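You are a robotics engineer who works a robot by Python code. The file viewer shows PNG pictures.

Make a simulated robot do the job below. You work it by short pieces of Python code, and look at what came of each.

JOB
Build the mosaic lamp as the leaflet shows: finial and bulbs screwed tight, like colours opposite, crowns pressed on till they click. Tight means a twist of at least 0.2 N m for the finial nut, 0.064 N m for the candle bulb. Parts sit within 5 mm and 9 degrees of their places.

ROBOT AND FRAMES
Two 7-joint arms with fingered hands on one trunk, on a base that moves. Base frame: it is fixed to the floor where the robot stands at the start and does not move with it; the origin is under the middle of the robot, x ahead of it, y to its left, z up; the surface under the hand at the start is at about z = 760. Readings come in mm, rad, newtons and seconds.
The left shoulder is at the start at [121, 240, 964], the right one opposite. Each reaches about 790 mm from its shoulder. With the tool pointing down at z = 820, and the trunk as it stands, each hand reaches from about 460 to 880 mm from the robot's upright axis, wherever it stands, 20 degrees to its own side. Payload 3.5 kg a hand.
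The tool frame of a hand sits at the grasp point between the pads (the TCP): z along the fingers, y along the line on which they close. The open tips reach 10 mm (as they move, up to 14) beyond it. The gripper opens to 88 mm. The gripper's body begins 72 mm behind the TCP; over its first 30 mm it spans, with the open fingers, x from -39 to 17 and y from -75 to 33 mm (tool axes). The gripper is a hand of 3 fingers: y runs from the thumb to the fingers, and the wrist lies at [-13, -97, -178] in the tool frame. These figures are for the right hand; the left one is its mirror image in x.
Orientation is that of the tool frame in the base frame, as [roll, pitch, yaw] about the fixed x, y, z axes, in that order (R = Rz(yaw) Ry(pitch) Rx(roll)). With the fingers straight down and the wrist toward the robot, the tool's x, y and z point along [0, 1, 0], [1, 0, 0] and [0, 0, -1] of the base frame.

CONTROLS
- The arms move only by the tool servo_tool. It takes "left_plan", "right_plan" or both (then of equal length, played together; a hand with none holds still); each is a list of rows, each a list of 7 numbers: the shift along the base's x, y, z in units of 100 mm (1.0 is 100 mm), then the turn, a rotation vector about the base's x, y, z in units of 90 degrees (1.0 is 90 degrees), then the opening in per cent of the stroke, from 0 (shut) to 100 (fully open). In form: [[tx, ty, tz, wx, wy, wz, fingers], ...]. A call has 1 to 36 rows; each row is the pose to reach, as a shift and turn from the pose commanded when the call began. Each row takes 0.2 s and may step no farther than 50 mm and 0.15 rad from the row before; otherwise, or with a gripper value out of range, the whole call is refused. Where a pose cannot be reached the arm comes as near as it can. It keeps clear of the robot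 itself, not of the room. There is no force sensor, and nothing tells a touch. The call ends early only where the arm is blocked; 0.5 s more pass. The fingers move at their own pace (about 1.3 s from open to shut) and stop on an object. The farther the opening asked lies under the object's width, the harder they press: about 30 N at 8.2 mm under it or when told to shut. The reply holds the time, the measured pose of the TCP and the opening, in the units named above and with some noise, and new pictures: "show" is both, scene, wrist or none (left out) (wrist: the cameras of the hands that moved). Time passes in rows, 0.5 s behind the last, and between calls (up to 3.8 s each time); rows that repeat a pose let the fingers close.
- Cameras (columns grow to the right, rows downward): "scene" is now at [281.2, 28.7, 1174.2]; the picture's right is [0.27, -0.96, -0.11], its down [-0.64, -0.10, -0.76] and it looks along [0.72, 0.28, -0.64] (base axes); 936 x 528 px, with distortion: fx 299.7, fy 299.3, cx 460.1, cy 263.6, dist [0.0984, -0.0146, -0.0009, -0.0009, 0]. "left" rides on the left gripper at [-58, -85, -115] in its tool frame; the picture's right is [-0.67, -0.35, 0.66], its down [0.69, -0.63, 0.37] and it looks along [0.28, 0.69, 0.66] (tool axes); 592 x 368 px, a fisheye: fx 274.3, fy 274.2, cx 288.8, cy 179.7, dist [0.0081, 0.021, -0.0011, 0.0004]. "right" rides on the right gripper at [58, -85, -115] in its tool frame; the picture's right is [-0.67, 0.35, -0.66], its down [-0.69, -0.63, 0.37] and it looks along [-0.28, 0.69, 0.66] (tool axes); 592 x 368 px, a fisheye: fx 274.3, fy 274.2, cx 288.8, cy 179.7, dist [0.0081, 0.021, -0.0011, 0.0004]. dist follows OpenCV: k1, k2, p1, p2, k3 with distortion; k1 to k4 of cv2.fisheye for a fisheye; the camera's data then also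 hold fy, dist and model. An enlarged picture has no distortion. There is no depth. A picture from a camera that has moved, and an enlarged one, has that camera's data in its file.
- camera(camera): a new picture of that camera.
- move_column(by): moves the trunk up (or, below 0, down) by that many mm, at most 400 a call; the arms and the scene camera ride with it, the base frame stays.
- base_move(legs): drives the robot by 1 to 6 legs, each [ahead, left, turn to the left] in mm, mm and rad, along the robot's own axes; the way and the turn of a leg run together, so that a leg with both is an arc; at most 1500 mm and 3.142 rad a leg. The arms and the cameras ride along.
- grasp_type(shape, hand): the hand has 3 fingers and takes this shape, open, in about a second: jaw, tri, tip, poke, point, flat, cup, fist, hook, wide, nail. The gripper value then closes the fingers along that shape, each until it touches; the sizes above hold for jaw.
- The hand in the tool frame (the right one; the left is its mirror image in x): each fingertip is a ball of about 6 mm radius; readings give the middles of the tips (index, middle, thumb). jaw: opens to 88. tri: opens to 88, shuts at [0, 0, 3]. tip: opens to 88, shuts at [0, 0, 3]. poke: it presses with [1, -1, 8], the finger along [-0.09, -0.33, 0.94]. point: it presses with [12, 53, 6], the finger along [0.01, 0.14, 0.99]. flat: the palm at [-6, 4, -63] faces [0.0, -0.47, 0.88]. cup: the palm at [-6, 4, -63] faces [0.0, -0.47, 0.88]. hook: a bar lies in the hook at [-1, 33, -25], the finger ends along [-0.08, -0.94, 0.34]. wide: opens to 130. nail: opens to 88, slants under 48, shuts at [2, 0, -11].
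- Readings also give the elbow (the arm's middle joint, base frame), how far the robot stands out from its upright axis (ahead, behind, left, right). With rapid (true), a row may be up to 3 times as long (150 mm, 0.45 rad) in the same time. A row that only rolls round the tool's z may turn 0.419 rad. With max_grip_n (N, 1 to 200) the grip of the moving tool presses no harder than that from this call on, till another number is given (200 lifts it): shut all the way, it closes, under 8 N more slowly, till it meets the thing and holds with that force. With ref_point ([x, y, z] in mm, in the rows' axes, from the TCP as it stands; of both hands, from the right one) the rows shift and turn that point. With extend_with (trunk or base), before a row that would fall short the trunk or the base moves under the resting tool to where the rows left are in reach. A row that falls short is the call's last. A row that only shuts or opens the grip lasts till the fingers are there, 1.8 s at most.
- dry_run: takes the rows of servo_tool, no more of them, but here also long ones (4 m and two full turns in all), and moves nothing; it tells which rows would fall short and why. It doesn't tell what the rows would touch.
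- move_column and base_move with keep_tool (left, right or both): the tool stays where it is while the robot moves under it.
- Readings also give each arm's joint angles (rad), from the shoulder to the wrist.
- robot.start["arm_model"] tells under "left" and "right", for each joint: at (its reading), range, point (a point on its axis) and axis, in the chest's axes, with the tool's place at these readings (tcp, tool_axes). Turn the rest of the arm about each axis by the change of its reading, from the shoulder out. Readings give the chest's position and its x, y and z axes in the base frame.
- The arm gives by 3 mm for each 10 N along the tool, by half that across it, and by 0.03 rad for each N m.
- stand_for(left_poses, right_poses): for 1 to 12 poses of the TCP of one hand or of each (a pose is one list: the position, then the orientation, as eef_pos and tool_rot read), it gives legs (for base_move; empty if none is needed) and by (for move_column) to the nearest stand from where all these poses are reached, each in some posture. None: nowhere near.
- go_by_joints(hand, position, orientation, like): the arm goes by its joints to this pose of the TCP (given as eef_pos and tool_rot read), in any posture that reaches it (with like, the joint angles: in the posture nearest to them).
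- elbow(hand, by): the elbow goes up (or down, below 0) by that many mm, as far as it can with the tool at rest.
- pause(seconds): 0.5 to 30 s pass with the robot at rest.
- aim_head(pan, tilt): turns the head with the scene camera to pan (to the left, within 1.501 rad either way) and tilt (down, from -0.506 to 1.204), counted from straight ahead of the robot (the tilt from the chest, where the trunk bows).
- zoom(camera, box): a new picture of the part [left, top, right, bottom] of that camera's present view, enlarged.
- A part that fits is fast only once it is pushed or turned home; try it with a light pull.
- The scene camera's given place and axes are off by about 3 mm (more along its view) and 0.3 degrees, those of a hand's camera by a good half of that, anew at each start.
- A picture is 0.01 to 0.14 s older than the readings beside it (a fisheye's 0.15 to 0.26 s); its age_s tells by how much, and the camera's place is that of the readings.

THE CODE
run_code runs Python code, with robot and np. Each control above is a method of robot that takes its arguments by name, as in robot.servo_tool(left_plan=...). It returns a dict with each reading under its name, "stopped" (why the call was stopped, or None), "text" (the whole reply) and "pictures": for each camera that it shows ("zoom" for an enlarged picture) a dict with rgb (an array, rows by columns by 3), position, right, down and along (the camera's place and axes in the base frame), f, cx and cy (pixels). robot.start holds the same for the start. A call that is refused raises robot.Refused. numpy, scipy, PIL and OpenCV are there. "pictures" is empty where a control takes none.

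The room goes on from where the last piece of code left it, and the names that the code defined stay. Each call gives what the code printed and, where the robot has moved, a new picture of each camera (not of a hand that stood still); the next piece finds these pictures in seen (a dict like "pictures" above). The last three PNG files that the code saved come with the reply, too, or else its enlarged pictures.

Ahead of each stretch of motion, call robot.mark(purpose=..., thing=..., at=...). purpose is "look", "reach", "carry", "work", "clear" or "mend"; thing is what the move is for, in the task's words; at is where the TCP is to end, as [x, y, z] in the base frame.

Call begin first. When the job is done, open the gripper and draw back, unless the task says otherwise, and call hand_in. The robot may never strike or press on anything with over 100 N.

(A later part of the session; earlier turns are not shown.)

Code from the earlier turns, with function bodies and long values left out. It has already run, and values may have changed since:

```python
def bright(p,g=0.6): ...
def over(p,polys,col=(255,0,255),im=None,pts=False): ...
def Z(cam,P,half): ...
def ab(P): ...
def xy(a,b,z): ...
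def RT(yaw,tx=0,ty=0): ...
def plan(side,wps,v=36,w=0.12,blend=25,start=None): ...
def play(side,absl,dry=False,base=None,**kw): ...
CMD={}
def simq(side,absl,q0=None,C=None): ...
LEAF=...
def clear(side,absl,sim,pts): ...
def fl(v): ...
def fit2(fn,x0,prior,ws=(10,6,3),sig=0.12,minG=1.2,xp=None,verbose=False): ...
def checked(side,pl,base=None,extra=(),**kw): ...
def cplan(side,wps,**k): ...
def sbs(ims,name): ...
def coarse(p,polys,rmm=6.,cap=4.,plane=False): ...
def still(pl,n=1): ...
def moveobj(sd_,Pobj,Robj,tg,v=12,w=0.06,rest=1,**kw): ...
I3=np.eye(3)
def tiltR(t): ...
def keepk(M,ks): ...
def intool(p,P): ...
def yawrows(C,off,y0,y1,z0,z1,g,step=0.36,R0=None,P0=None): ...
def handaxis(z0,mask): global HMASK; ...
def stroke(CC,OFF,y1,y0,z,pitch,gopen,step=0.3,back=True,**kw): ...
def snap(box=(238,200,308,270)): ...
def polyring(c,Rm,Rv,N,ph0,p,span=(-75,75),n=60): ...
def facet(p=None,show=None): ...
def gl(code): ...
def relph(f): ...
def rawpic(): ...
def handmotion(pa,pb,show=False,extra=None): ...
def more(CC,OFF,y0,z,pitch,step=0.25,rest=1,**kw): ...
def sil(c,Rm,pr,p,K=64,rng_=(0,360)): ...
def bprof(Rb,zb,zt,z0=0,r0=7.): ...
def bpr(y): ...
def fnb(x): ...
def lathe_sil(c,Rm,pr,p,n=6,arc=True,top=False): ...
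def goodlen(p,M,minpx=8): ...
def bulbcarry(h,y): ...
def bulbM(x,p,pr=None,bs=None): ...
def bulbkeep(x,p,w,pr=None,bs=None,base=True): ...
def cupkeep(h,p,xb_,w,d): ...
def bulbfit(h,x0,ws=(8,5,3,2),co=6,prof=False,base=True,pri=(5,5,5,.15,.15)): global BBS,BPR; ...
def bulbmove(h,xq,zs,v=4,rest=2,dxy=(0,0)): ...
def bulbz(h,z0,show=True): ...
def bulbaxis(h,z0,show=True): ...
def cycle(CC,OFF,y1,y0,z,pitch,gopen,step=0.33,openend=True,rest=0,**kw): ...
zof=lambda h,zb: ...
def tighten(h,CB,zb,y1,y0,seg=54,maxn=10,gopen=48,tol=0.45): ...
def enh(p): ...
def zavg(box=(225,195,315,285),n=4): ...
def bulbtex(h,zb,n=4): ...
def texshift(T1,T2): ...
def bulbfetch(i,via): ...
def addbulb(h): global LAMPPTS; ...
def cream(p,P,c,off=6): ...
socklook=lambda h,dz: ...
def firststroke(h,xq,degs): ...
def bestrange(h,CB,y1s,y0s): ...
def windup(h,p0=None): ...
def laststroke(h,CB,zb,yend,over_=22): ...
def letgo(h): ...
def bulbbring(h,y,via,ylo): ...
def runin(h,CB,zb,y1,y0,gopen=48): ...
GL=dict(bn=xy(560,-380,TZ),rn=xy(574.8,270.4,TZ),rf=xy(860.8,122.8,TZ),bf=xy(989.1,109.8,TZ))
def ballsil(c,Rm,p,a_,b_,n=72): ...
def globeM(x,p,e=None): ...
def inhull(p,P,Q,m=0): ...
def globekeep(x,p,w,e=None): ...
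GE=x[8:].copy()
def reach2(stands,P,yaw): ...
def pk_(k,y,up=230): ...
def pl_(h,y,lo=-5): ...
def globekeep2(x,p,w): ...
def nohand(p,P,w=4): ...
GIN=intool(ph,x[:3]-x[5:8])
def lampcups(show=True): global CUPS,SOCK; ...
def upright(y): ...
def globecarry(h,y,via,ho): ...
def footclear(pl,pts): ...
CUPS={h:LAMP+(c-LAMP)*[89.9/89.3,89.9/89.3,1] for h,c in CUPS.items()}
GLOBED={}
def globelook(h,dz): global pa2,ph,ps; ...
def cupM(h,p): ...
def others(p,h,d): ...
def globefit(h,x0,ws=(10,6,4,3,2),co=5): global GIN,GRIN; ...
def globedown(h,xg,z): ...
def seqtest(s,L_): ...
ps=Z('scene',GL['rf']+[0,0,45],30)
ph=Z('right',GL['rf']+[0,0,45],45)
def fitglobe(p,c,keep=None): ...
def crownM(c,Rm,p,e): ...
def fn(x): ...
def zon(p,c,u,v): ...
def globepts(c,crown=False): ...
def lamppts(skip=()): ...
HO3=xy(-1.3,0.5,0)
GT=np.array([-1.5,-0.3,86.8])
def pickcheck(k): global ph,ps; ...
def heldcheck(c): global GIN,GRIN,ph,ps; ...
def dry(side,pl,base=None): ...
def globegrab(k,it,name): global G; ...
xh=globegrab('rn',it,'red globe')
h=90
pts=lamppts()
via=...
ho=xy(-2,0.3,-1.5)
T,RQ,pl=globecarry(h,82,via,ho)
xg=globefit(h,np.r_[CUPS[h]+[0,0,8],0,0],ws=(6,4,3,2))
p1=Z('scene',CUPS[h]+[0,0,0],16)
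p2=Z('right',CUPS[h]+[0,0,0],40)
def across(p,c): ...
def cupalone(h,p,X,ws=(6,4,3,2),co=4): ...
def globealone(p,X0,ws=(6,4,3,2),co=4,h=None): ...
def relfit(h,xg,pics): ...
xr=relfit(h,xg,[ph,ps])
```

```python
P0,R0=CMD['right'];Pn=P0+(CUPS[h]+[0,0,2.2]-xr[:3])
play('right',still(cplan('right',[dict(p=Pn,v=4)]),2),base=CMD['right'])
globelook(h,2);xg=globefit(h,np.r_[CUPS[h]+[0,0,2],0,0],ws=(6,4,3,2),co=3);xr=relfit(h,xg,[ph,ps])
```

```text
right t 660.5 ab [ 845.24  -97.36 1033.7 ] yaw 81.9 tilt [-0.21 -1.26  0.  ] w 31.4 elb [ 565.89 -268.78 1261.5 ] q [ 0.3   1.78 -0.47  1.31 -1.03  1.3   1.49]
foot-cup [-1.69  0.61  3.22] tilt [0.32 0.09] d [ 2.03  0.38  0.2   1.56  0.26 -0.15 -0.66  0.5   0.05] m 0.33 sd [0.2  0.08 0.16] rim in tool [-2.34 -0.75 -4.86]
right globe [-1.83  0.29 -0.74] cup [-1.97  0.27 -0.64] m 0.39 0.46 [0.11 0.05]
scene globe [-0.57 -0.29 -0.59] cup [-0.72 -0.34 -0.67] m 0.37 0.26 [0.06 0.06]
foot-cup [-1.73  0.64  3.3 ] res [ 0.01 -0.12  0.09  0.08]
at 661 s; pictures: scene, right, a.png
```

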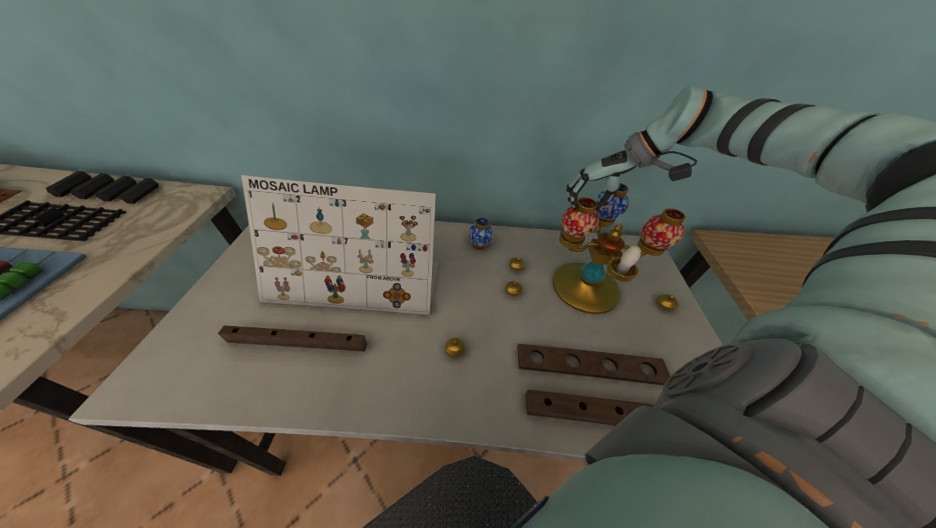

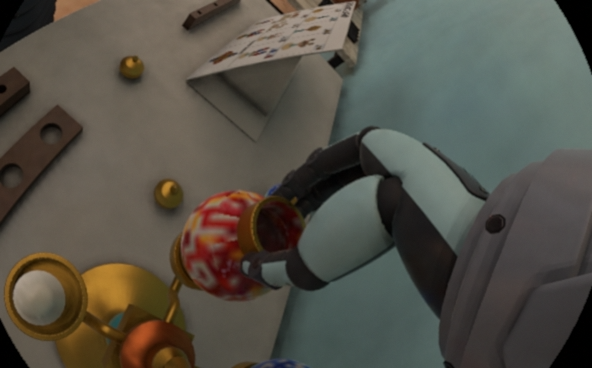

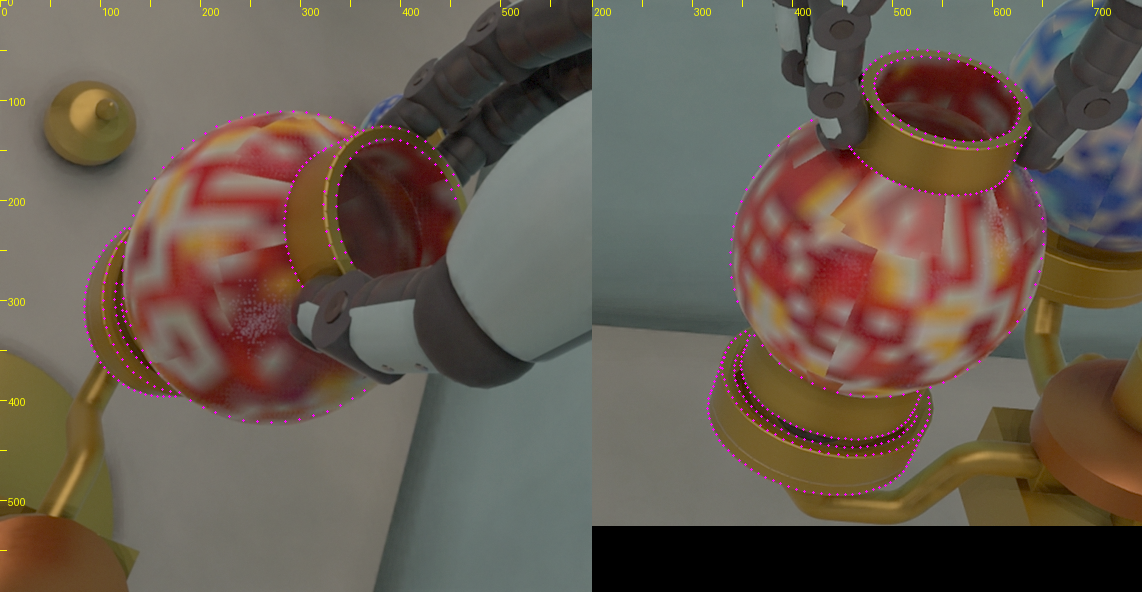

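```python
p3=Z('right',CUPS[h]+[0,0,0],40)
ims=[]
for p,X in((p2,np.r_[CUPS[h]+xy(1.06-1.17,1.2,7.18-.56),0,0]),(p3,np.r_[xg[:3]+xy(-1.83,.29,-.74),0,0])):
    d,m,sd,L=cupalone(h,p,X,ws=(12,8,5,3));print(ab(d),m,sd,ab(p['position']),ab(p['position']-d-CUPS[h]))
    ims.append(over(p,L+[globeM(X,p)[8]],pts=True))
sbs(ims,'a.png')
```

```text
[-2.93  1.18 -0.6 ] 0.5741515082442687 [0.06 0.06] [ 778.47 -172.65 1151.08] [-69.75 -75.2  210.18]
[-2.06  0.29 -0.67] 0.5840453456042716 [0.11 0.05] [ 774.28 -173.41 1146.88] [-74.81 -75.07 206.05]
at 661 s; pictures: a.png
```

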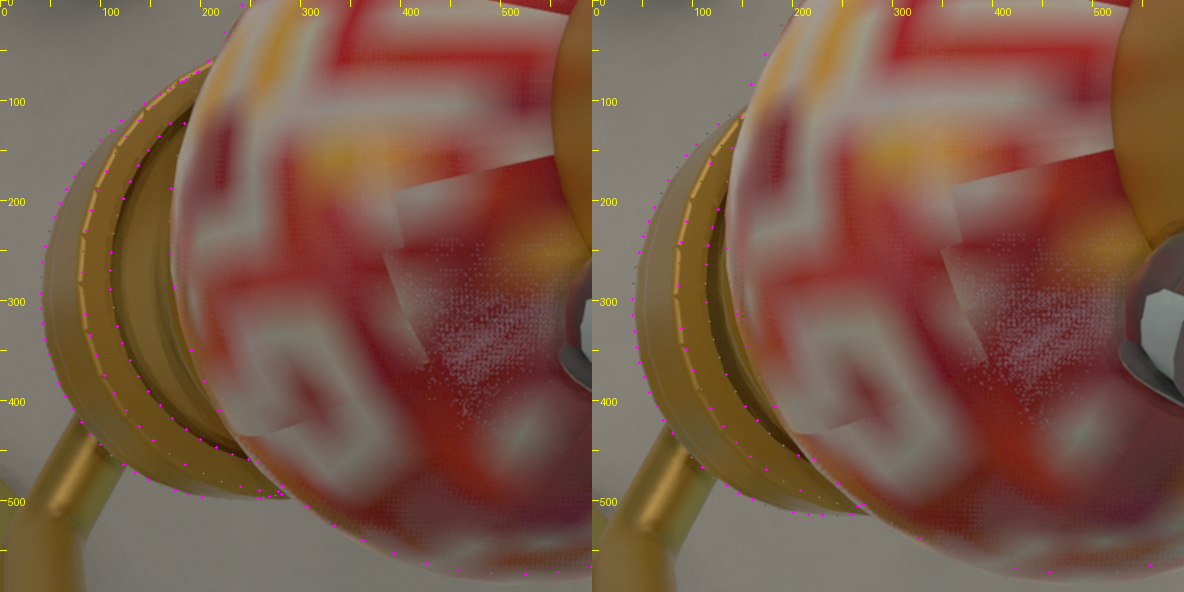

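```python
P0,R0=CMD['right'];Pn=P0+xy(1.2,-0.5,-6.2)
play('right',still(cplan('right',[dict(p=P0+xy(1.2,-0.5,-1.5),v=2.5),dict(p=Pn,v=3)]),1),base=CMD['right'])
globelook(h,-3);xg=globefit(h,np.r_[CUPS[h]+[0,0,-3],0,0],ws=(6,4,3,2),co=3);xr=relfit(h,xg,[ph,ps]);print(ab(CMD['right'][0]))
```

```text
right t 661.7 ab [ 845.75  -96.05 1028.7 ] yaw 81.9 tilt [-0.26 -1.2   0.01] w 32.7 elb [ 564.36 -266.57 1255.2 ] q [ 0.3   1.77 -0.47  1.31 -1.04  1.3   1.49]
foot-cup [ 2.51 -1.11 -0.66] tilt [-0.21 -1.98] d [ 2.13 -0.22  0.22  1.09  0.07  0.29 -0.82  0.48  0.19] m 0.31 sd [0.2  0.15 0.15] rim in tool [-2.6  -0.73 -4.89]
right globe [-1.9   0.82 -0.57] cup [-1.98  0.81 -0.45] m 0.31 0.47 [0.1  0.05]
scene globe [-0.52 -0.03 -0.67] cup [-0.64 -0.06 -0.73] m 0.29 0.44 [0.06 0.06]
foot-cup [ 2.4  -1.08 -0.56] res [ 0.01 -0.11  0.08  0.07]
[ 846.35  -97.85 1026.95]
at 662 s; pictures: scene, right, a.png
```

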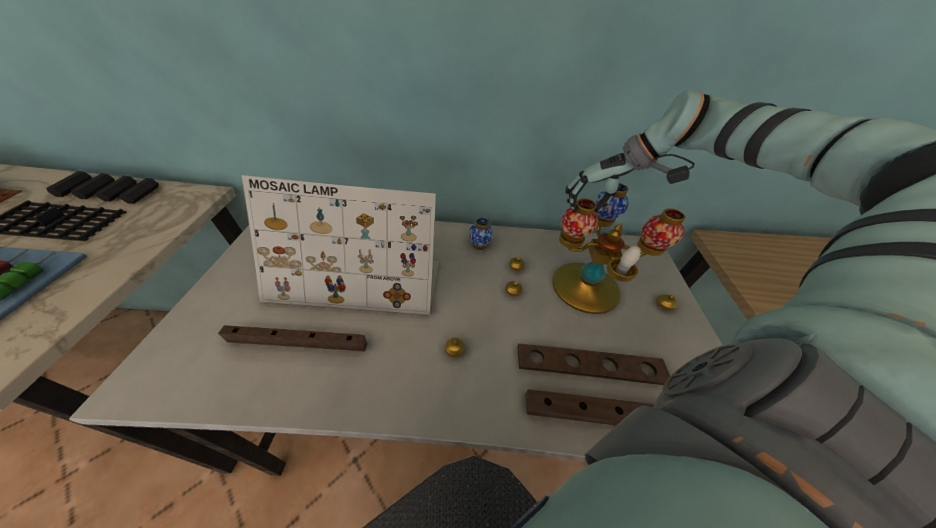

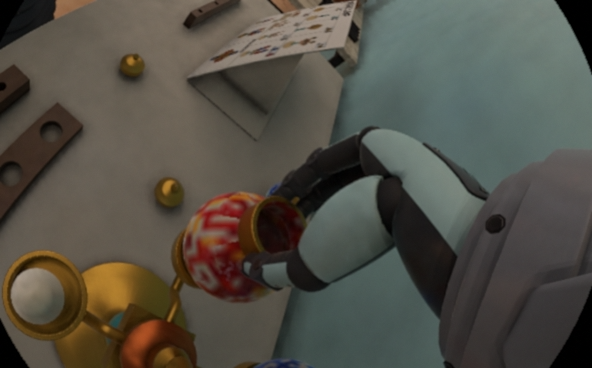

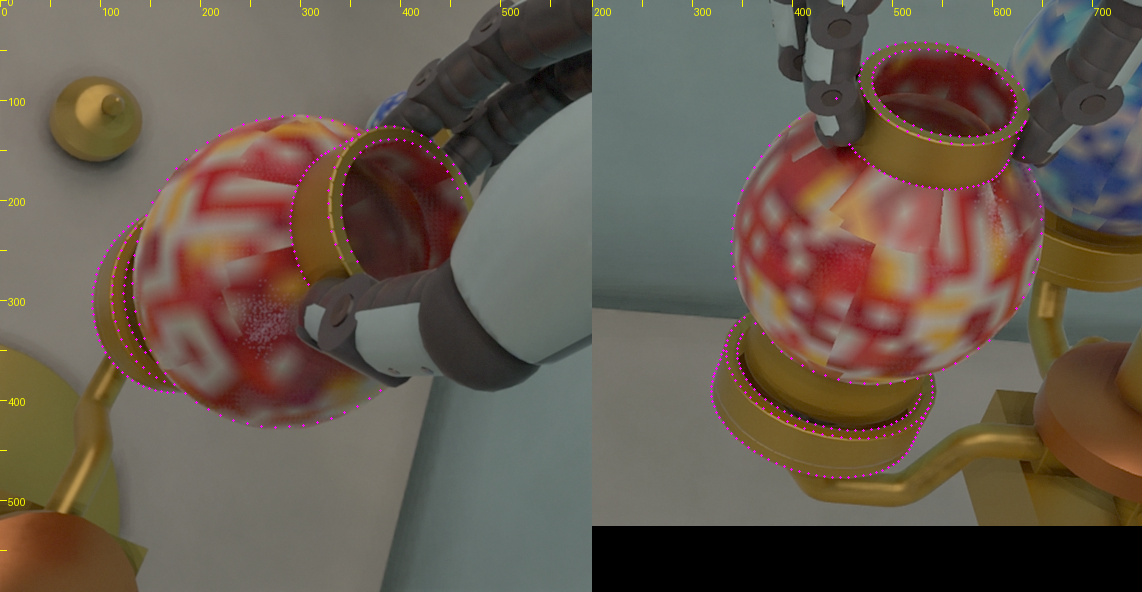

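```python
P0,R0=CMD['right'];d=xy(-1.5,0.8,0);Pn=P0+d
robot.mark(purpose='mend',thing='red globe',at=fl(Pn))
play('right',still(cplan('right',[dict(p=P0+[0,0,5],v=4),dict(p=P0+d+[0,0,5.5],n=2),dict(p=Pn,v=2.5)]),1),base=CMD['right'])
globelook(h,-3);xg=globefit(h,np.r_[CUPS[h]+[0,0,-3],0,0],ws=(6,4,3,2),co=3);xr=relfit(h,xg,[ph,ps]);print(ab(CMD['right'][0]))
```

```text
right t 663.5 ab [ 844.75  -96.84 1026.5 ] yaw 82.0 tilt [-0.21 -1.2   0.  ] w 32.7 elb [ 566.5  -269.23 1256.7 ] q [ 0.29  1.77 -0.47  1.32 -1.03  1.28  1.49]
foot-cup [ 0.82 -0.46 -3.02] tilt [ 0.1  -1.81] d [ 2.93  0.9  -0.67  1.23  0.25 -0.09  1.02  0.12  0.93] m 0.33 sd [0.24 0.2  0.17] rim in tool [-2.25 -1.01 -5.42]
right globe [-2.41  0.75 -0.85] cup [-2.73  0.39 -0.92] m 0.47 0.26 [0.11 0.06]
scene globe [-0.46 -0.28 -0.44] cup [-0.6  -0.3  -0.56] m 0.27 0.27 [0.06 0.06]
foot-cup [ 0.69 -0.29 -2.65] res [-0.    0.05 -0.04 -0.03]
[ 844.85  -97.05 1026.95]
at 663 s; pictures: scene, a.png
```

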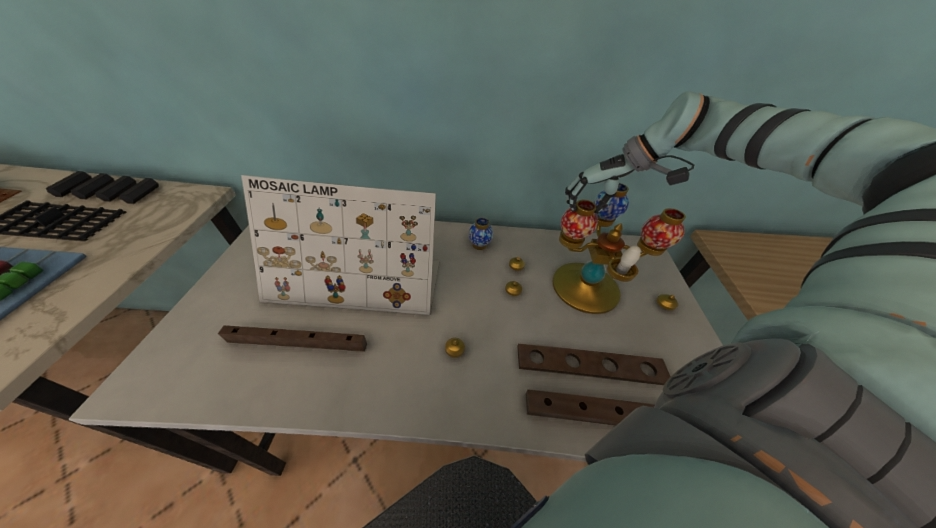

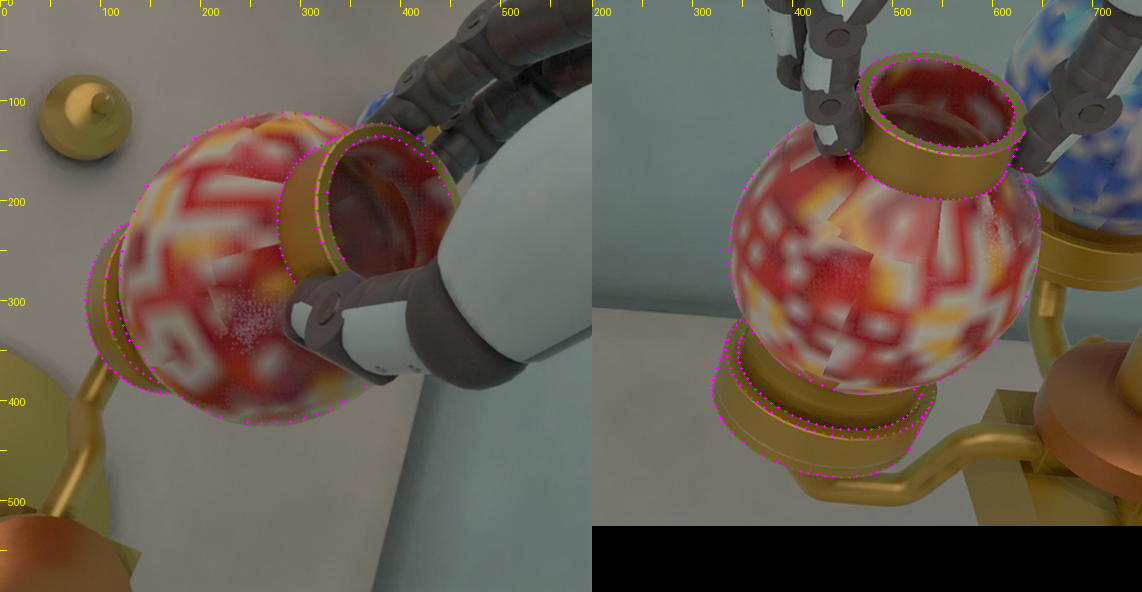

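```python
P0,R0=CMD['right'];Pn=P0+xy(1.3,-0.3,-10.3)
robot.mark(purpose='carry',thing='red globe',at=fl(Pn))
play('right',still(cplan('right',[dict(p=P0+[0,0,-3],v=4),dict(p=Pn,v=4.5)]),1),base=CMD['right'])
globelook(h,-11);xg=globefit(h,np.r_[CUPS[h]+[0,0,-11],0,0],ws=(6,4,3,2),co=3);print(ab(CMD['right'][0]))
```

```text
right t 664.5 ab [ 845.27  -97.68 1017.7 ] yaw 82.0 tilt [-0.15 -1.26  0.  ] w 32.7 elb [ 568.38 -268.24 1249.4 ] q [ 0.29  1.76 -0.48  1.31 -1.03  1.28  1.48]
foot-cup [ -0.84  -1.04 -10.07] tilt [-0.28 -0.22] d [ 1.62  0.87  0.74  1.13  0.5   0.91 -0.33  0.05 -0.19] m 0.29 sd [0.26 0.2  0.17] rim in tool [-2.7  -1.21 -5.81]
[ 846.15  -97.35 1016.65]
at 665 s; pictures: scene, right, a.png
```

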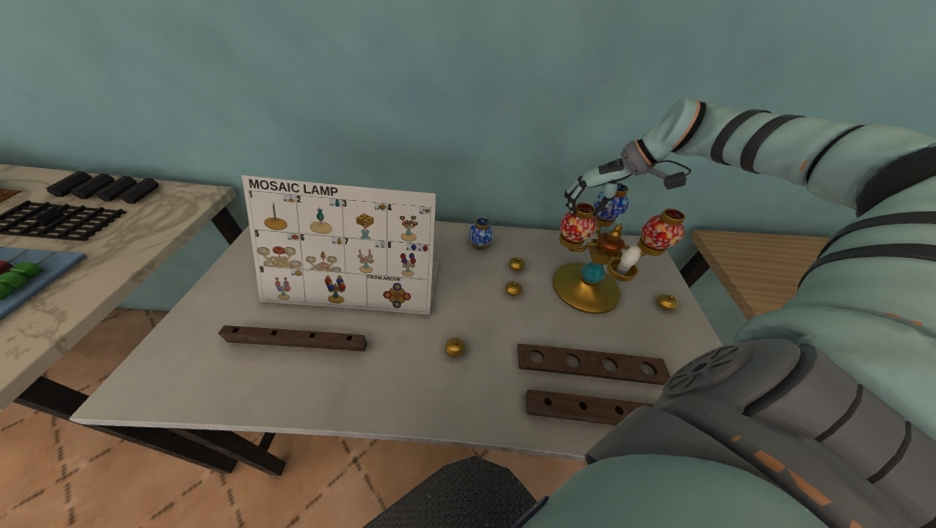

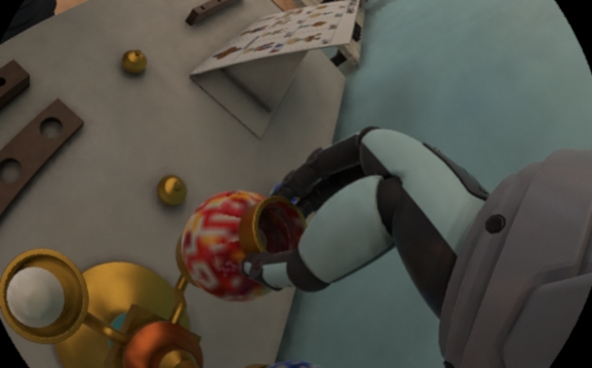

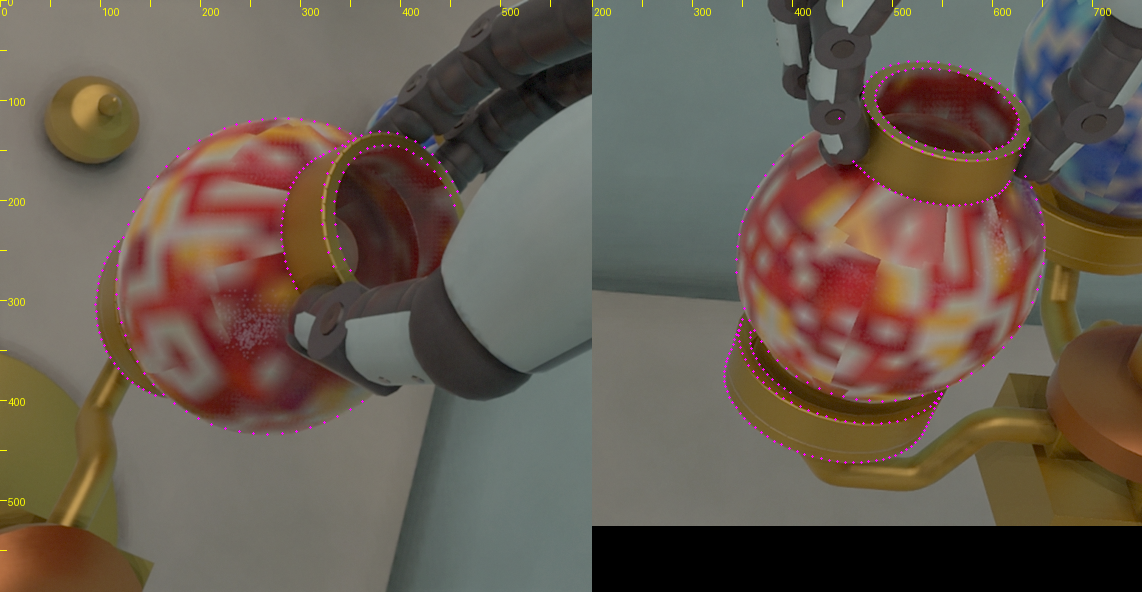

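```python
GLOBED[90]=1;pts=lamppts()
P0,R0=CMD['right']
for yp in(33,45,55,65,75):
    Rg=RT(yp);G=GL['bf']+HO3-Rg@GT
    rel=[(P0,R0,72)]
    pl=rel+plan('right',[dict(p=P0+[0,0,45],v=20),dict(p=xy(920,20,1050),R=RT(82+0.6*(yp-82))),dict(p=G+xy(-5,-10,120),R=Rg),dict(p=G+[0,0,85]),dict(p=G,v=25)],v=36,start=rel[0])
    sim=simq('right',pl)
    print(yp,len(pl),dry('right',pl+[(G+[0,0,270],Rg,0),(CUPS[180]+[0,0,195],RT(75),0),(CUPS[180]+[0,0,73],RT(75),0)]),sim[-1][0],clear('right',pl[4:],sim[4:],pts),clear('right',pl,sim,LEAF))
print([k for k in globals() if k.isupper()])
```

```text
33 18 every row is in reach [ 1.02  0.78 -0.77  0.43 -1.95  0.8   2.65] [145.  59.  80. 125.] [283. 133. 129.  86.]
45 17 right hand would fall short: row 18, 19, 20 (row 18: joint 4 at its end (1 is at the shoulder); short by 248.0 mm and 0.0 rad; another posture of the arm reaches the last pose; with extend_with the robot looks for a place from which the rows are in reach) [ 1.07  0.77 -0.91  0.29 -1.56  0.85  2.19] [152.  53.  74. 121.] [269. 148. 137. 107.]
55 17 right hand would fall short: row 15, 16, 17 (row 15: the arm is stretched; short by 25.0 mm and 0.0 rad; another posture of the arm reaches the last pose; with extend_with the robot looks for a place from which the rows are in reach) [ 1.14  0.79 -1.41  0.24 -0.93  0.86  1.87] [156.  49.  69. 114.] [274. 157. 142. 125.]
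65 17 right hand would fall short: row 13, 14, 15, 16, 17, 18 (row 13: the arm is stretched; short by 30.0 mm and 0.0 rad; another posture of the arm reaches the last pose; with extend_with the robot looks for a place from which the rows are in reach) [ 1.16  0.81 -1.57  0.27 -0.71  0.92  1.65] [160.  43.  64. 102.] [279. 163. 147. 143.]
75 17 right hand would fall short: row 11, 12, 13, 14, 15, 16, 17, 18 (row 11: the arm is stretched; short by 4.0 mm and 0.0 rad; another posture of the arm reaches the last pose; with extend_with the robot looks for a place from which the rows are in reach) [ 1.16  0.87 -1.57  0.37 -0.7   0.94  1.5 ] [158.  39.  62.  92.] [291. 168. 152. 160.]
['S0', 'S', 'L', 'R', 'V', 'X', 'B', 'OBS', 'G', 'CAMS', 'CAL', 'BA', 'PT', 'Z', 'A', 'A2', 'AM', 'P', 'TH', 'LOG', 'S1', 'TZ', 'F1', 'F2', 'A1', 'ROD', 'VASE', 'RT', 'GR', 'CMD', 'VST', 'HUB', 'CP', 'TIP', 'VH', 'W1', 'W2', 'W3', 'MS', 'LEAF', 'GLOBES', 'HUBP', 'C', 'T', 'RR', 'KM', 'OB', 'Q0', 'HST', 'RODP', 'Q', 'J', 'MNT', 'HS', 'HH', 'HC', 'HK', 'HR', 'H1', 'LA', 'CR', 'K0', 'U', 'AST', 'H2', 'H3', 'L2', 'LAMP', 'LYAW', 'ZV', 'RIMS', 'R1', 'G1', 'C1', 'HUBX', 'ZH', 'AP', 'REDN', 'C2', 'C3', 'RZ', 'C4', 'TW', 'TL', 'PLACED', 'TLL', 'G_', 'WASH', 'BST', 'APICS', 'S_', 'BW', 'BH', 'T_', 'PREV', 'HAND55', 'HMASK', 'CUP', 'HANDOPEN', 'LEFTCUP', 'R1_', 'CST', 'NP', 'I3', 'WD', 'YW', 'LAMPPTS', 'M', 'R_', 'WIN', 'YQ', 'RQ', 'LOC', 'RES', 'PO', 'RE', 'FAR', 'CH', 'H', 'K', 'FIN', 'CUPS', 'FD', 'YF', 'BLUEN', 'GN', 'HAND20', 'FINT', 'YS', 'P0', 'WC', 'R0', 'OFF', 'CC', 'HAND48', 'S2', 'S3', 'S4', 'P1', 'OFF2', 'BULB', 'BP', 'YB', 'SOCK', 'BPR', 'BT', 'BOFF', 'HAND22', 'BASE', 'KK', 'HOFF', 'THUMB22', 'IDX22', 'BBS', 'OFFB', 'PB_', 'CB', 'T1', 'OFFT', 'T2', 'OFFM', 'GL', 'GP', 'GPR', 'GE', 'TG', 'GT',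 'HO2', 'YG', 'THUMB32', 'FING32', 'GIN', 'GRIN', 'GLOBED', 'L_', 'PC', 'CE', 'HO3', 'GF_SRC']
at 665 s; pictures: scene
```

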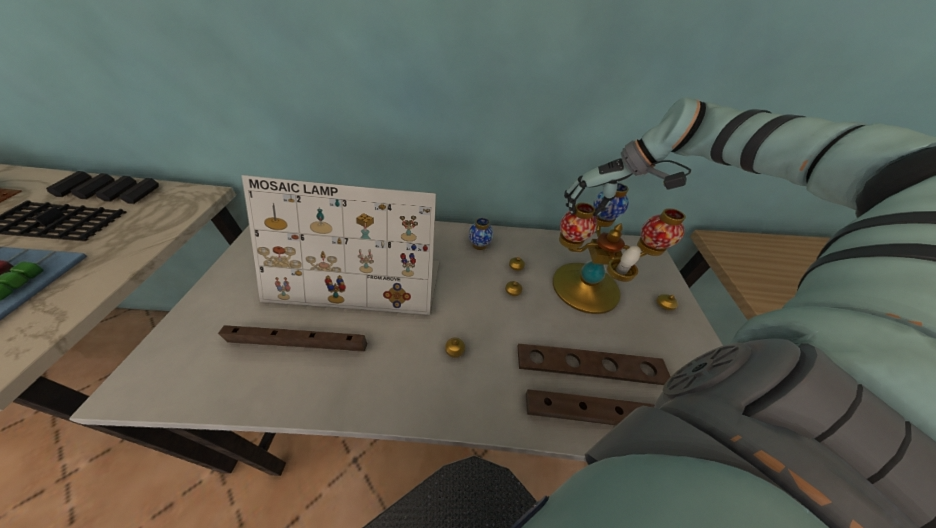

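```python
yp=33;Rg=RT(yp);G=GL['bf']+xy(-1.8,0.5,0)-Rg@GT
P0,R0=CMD['right']
robot.mark(purpose='clear',thing='red globe',at=fl(P0+[0,0,45]))
rel=[(P0,R0,72)]
pl=rel+plan('right',[dict(p=P0+[0,0,47],v=20),dict(p=xy(920,20,1052),R=RT(82+0.6*(yp-82))),dict(p=G+xy(-5,-10,120),R=Rg),dict(p=G+[0,0,85]),dict(p=G+[0,0,32],v=25)],v=34,start=rel[0])
t=dry('right',pl+[(G,Rg,0),(G+[0,0,270],Rg,0),(CUPS[180]+[0,0,195],RT(75),0),(CUPS[180]+[0,0,73],RT(75),0)]);print(t)
assert t.startswith('every')
play('right',pl[:4],base=CMD['right'])
robot.mark(purpose='reach',thing='blue globe',at=fl(G))
checked('right',still(pl[4:],2))
it=pickcheck('bf')
```

```text
every row is in reach
right t 666.8 ab [ 848.86  -94.62 1054.6 ] yaw 81.5 tilt [-0.15 -1.2   0.  ] w 63.3 elb [ 566.91 -266.65 1266.1 ] q [ 0.35  1.8  -0.47  1.3  -1.06  1.35  1.51]
right t 670.1 ab [984.28 111.69 880.2 ] yaw 33.0 tilt [-0.26  0.11 -0.  ] w 63.3 elb [ 655.1   -70.16 1116.3 ] q [ 0.98  0.93 -0.8   0.71 -2.04  0.87  2.85]
globe-model [ 0.02 -1.33 -1.43] in tool [ -4.03   0.78 119.1 ] m 0.25460354942162555 [0.17 0.08 0.29]
at 670 s; pictures: scene, right, a.png
```

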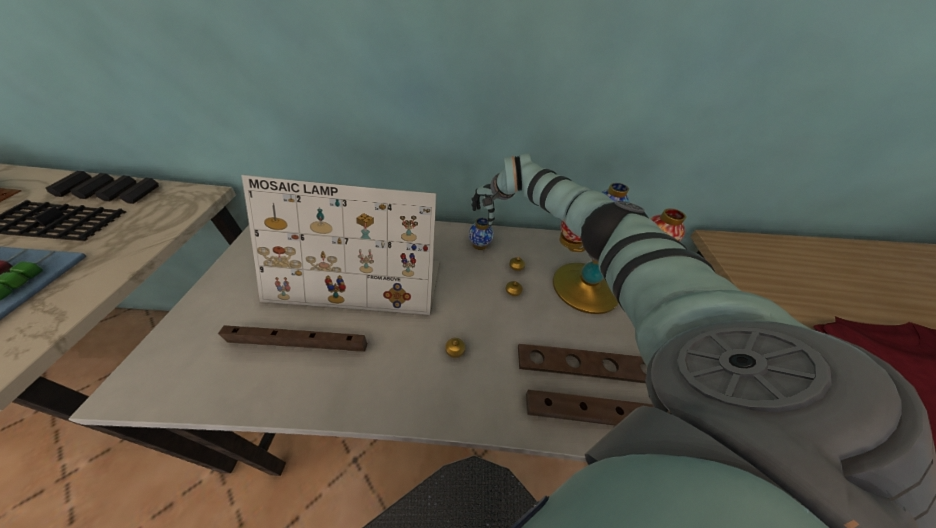

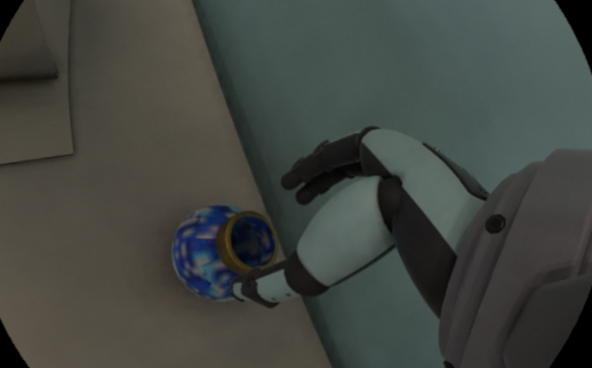

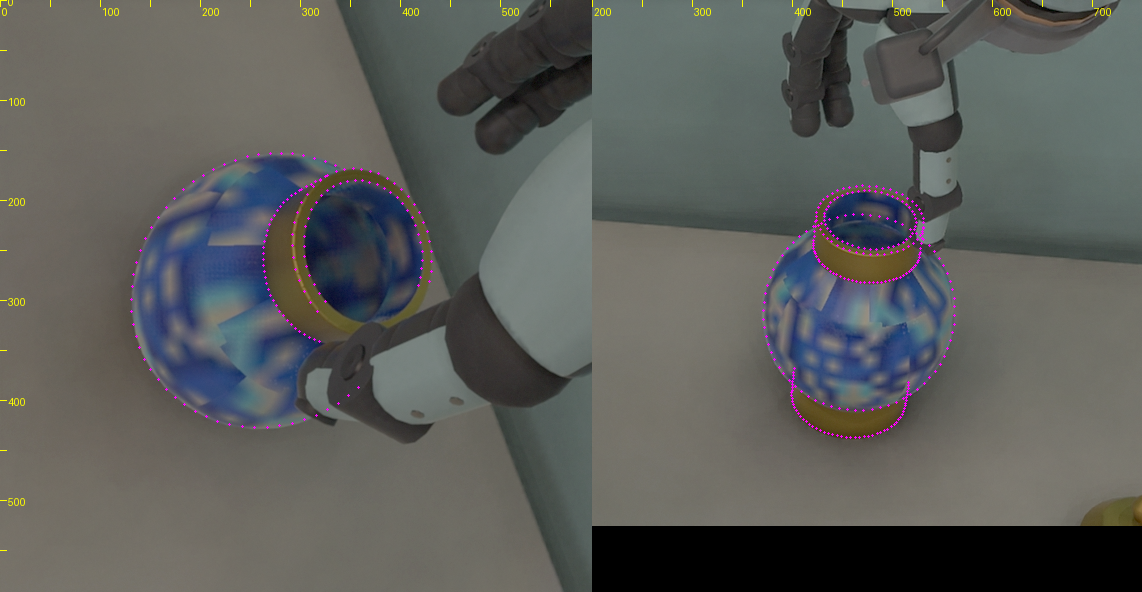

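```python
it=it+[0.5,-0.3,0]
xh=globegrab('bf',it,'blue globe')
```

```text
[988.3  110.42 848.  ]
right t 673.1 ab [987.44 112.48 848.5 ] yaw 33.0 tilt [-0.21  0.11 -0.  ] w 33.7 elb [ 648.83  -43.2  1107.1 ] q [ 0.99  0.83 -0.77  0.53 -1.98  0.81  2.72]
right t 674.3 ab [989.51 112.1  879.3 ] yaw 33.0 tilt [-0.21  0.11 -0.  ] w 32.9 elb [ 649.9   -65.64 1117.5 ] q [ 0.99  0.91 -0.8   0.66 -2.02  0.87  2.81]
foot [ 1.66  0.46 -0.65] tilt [0.45 0.46] d [ 0.22  0.65 -0.22] m 0.25 GIN [-1.29 -1.33 87.42] rim in tool [-2.14 -1.01 -5.17]
at 674 s; pictures: scene, right, a.png
```

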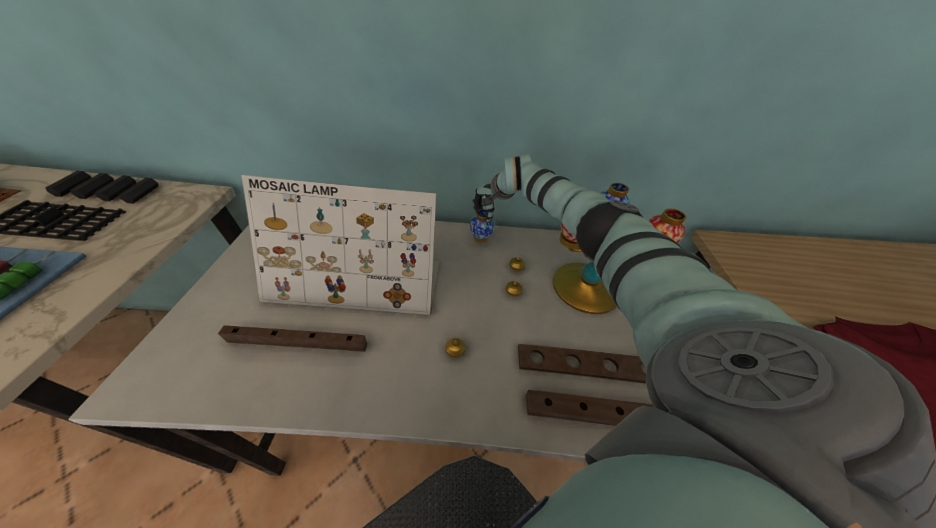

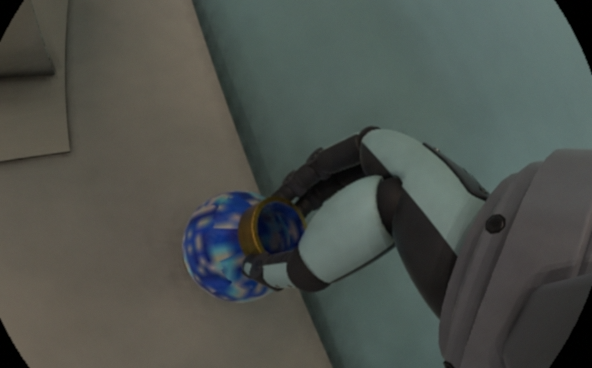

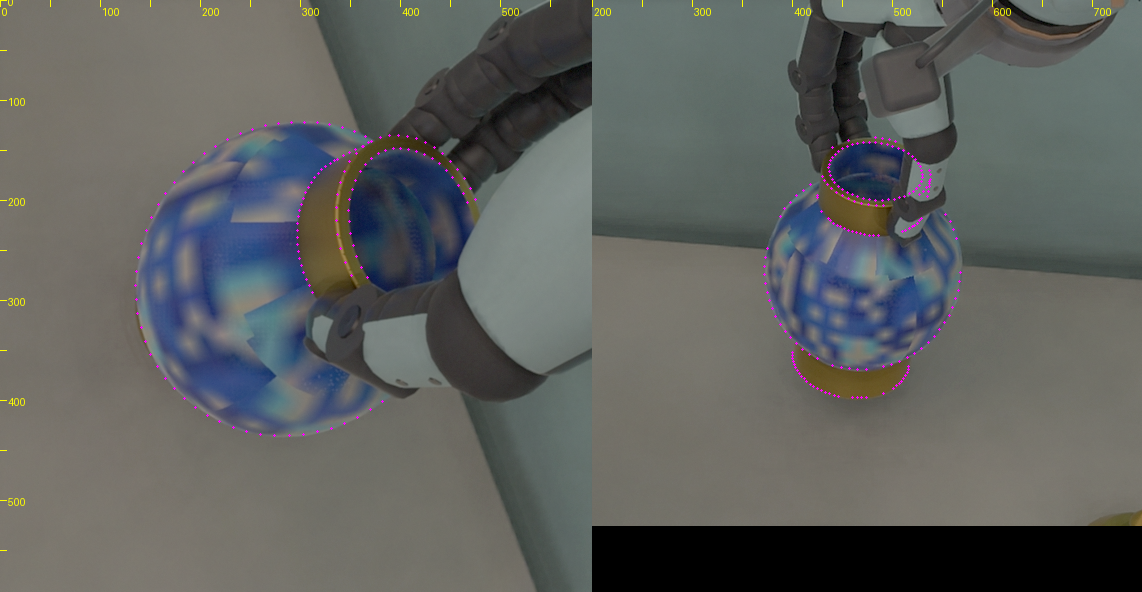

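```python
h=180;pts=lamppts();ho=xy(-3.2,0.3,-2.5)
via=[xy(945,90,985),xy(790,0,1110),CUPS[h]+xy(-2,16,176)]
T,RQ,pl=globecarry(h,78,via,ho)
sim=simq('right',pl);print(dry('right',pl+[(T-[0,0,25],RQ,0)]),sim[-1][0],clear('right',pl,sim,pts),clear('right',pl,sim,LEAF),len(pl))
fc=footclear(pl,pts);print(fc,min(footclear(pl,LEAF)))
assert min(fc[:-8])>20
robot.mark(purpose='carry',thing='blue globe',at=fl(T-[0,0,18]))
checked('right',still(pl,2),extra=[(T-[0,0,24],RQ,0)])
globelook(h,7);xg=globefit(h,np.r_[CUPS[h]+[0,0,7],0,0],ws=(6,4,3,2));xr=relfit(h,xg,[ph,ps])
p1=Z('scene',CUPS[h]+[0,0,0],16);p2=Z('right',CUPS[h]+[0,0,0],40)
sbs([bright(p1,0.6),bright(p2,0.6)],'b.png');print(ab(CMD['right'][0]))
```

```text
every row is in reach [-0.37  1.2   0.83  1.58 -1.97  1.95  1.51] [122.  58.  85. 151.] [316. 140. 128.  90.] 24
[184, 175, 161, 144, 124, 102, 83, 70, 61, 61, 59, 53, 42, 34, 35, 44, 30, 22, 8, 0, -12, -27, -35, -33] 131
right t 679.5 ab [ 755.11 -182.74 1036.5 ] yaw 78.0 tilt [-0.44 -0.4   0.  ] w 32.9 elb [ 475.67 -328.04 1130.7 ] q [-0.4   1.22  0.84  1.58 -1.91  1.91  1.53]
foot-cup [-2.35  3.43  6.64] tilt [0.4  1.23] d [ 0.64  1.39 -0.38  1.25  0.33 -1.36 -0.26  0.81 -0.  ] m 0.35 sd [0.18 0.11 0.16] rim in tool [-2.87 -1.03 -4.53]
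right globe [-0.52 -0.59 -0.52] cup [-0.6  -1.06 -0.57] m 0.36 0.56 [0.07 0.07]
scene globe [-0.25 -0.84  0.38] cup [-0.41 -1.03  0.31] m 0.45 0.37 [0.06 0.06]
foot-cup [-2.42  3.72  6.87] res [ 0.01 -0.03  0.02  0.02]
[ 754.66 -185.22 1036.41]
at 680 s; pictures: scene, right, a.png, b.png
```

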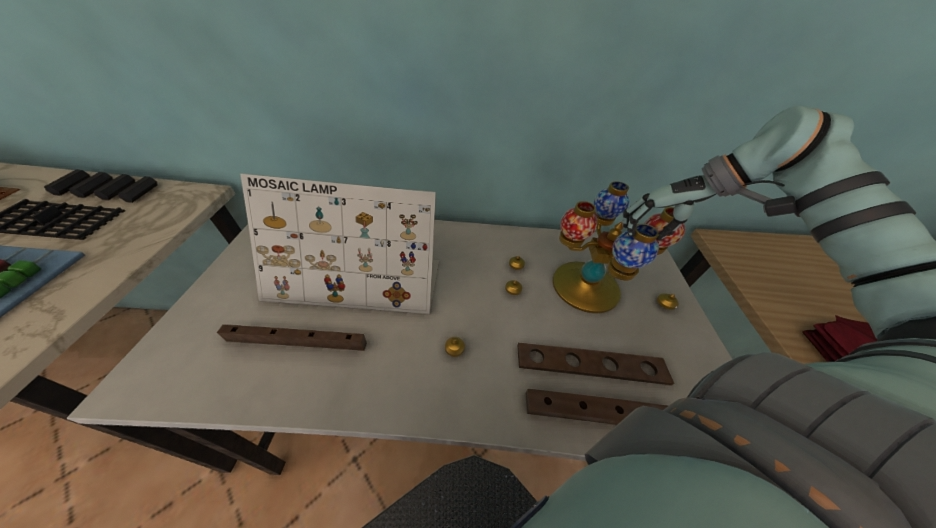

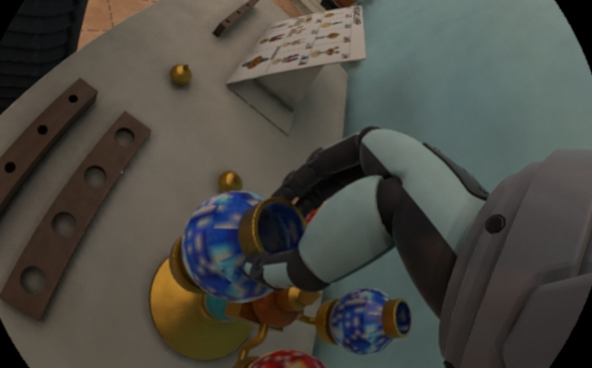

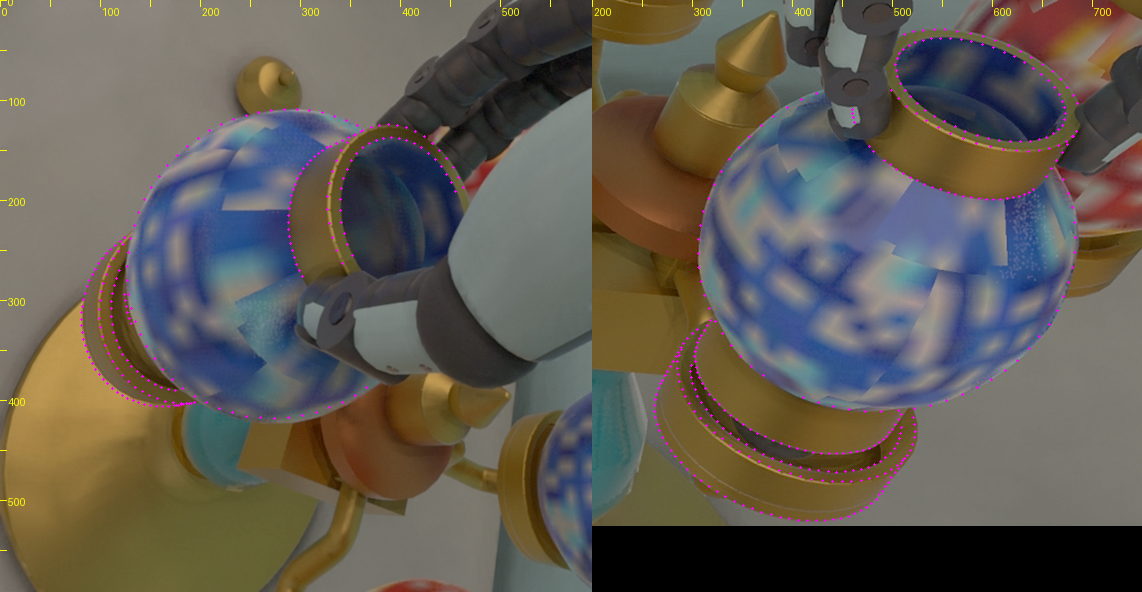

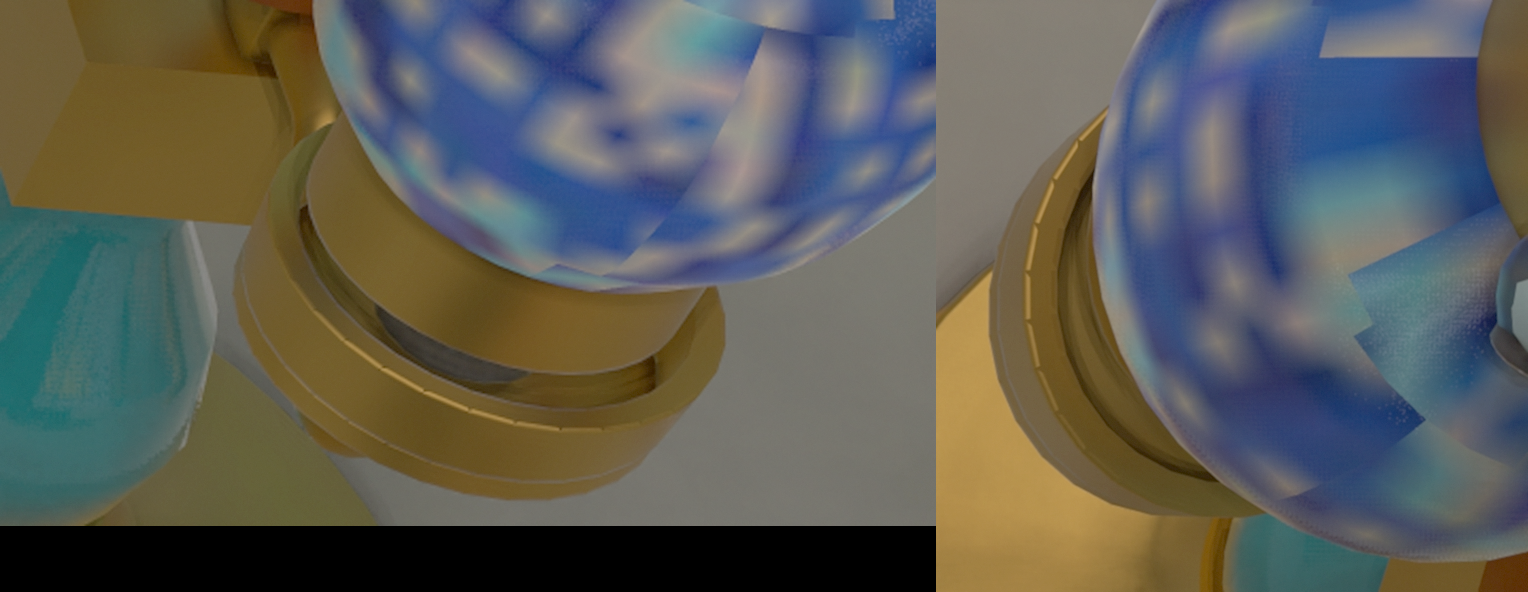

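```python
xm=(xg[:3]+xr[:3])/2
moveobj('right',xm,tiltR(0.7*xg[3:5]),[(CUPS[h]+xy(-0.7,0.5,2.3),I3,dict(v=3.5))],rest=2)
globelook(h,2);xg=globefit(h,np.r_[CUPS[h]+[0,0,2],0,0],ws=(6,4,3,2),co=3);xr=relfit(h,xg,[ph,ps]);print(ab(CMD['right'][0]))
```

```text
right t 680.6 ab [ 755.34 -187.01 1032.5 ] yaw 78.0 tilt [-0.21 -1.2   0.  ] w 33.8 elb [ 471.81 -326.1  1128.7 ] q [-0.41  1.21  0.84  1.59 -1.92  1.9   1.52]
foot-cup [-1.12 -0.09  2.55] tilt [0.33 0.28] d [ 1.16  2.36 -0.13  0.61  0.75 -0.65 -0.04  0.59 -0.04] m 0.30 sd [0.19 0.11 0.16] rim in tool [-2.79 -1.01 -5.08]
right globe [-1.07 -1.19 -1.09] cup [2.44 0.08 0.99] m 0.40 0.29 [0.2  0.11]
scene globe [-0.38 -0.87  0.27] cup [-0.39 -0.93  0.27] m 0.27 0.28 [0.06 0.06]
foot-cup [-2.88 -0.62  1.66] res [ 0.48 -1.97  1.49  1.38]
[ 755.16 -187.57 1031.92]
at 681 s; pictures: scene, right, a.png
```

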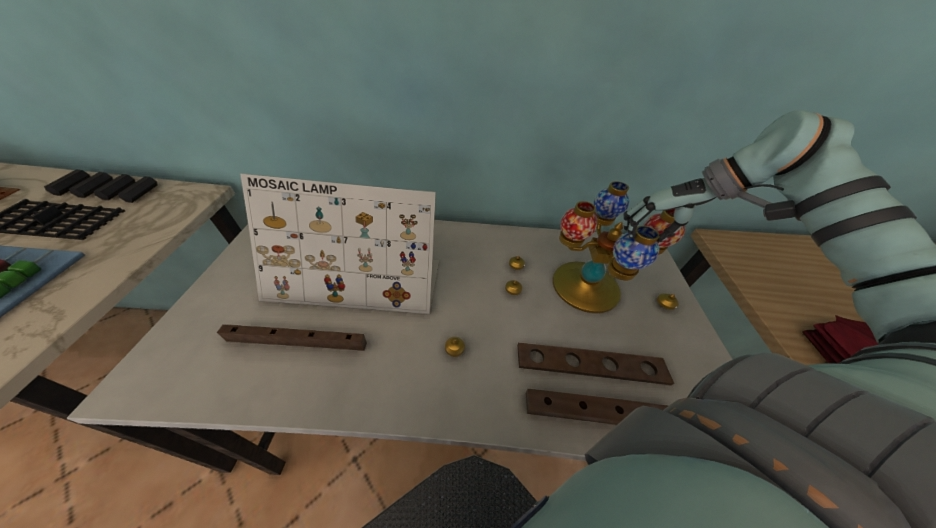

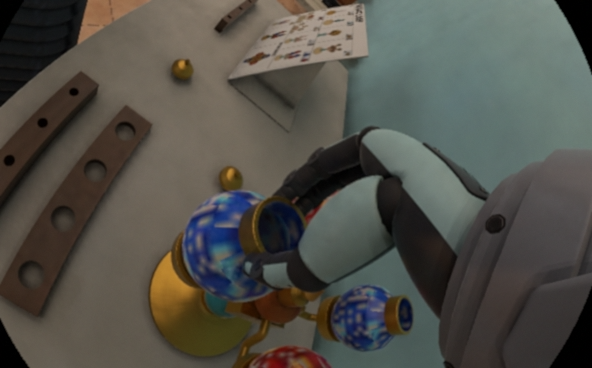

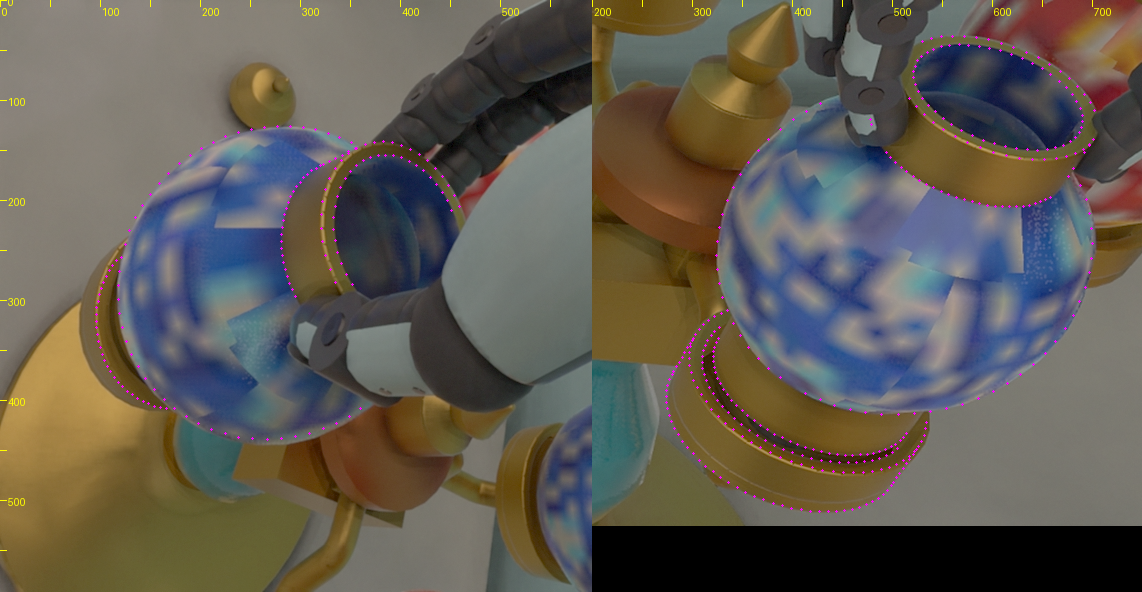

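```python
P0,R0=CMD['right'];Pn=P0+xy(0.2,0.5,-5.7)
play('right',still(cplan('right',[dict(p=Pn,v=3)]),1),base=CMD['right'])
globelook(h,-3);xg=globefit(h,np.r_[CUPS[h]+[0,0,-3],0,0],ws=(6,4,3,2),co=3);print(ab(CMD['right'][0]))
```

```text
right t 681.7 ab [ 755.79 -185.99 1025.5 ] yaw 78.0 tilt [-0.21 -1.2   0.  ] w 33.8 elb [ 469.41 -328.   1124.7 ] q [-0.41  1.2   0.83  1.59 -1.92  1.88  1.52]
foot-cup [ 0.03  0.33 -4.03] tilt [ 0.35 -0.08] d [ 1.5   2.19 -2.1   0.24  1.22 -0.06 -0.55  0.09 -0.11] m 0.39 sd [0.24 0.19 0.19] rim in tool [-2.9  -1.41 -5.87]
[ 755.36 -187.07 1026.22]
at 682 s; pictures: scene, right, a.png
```

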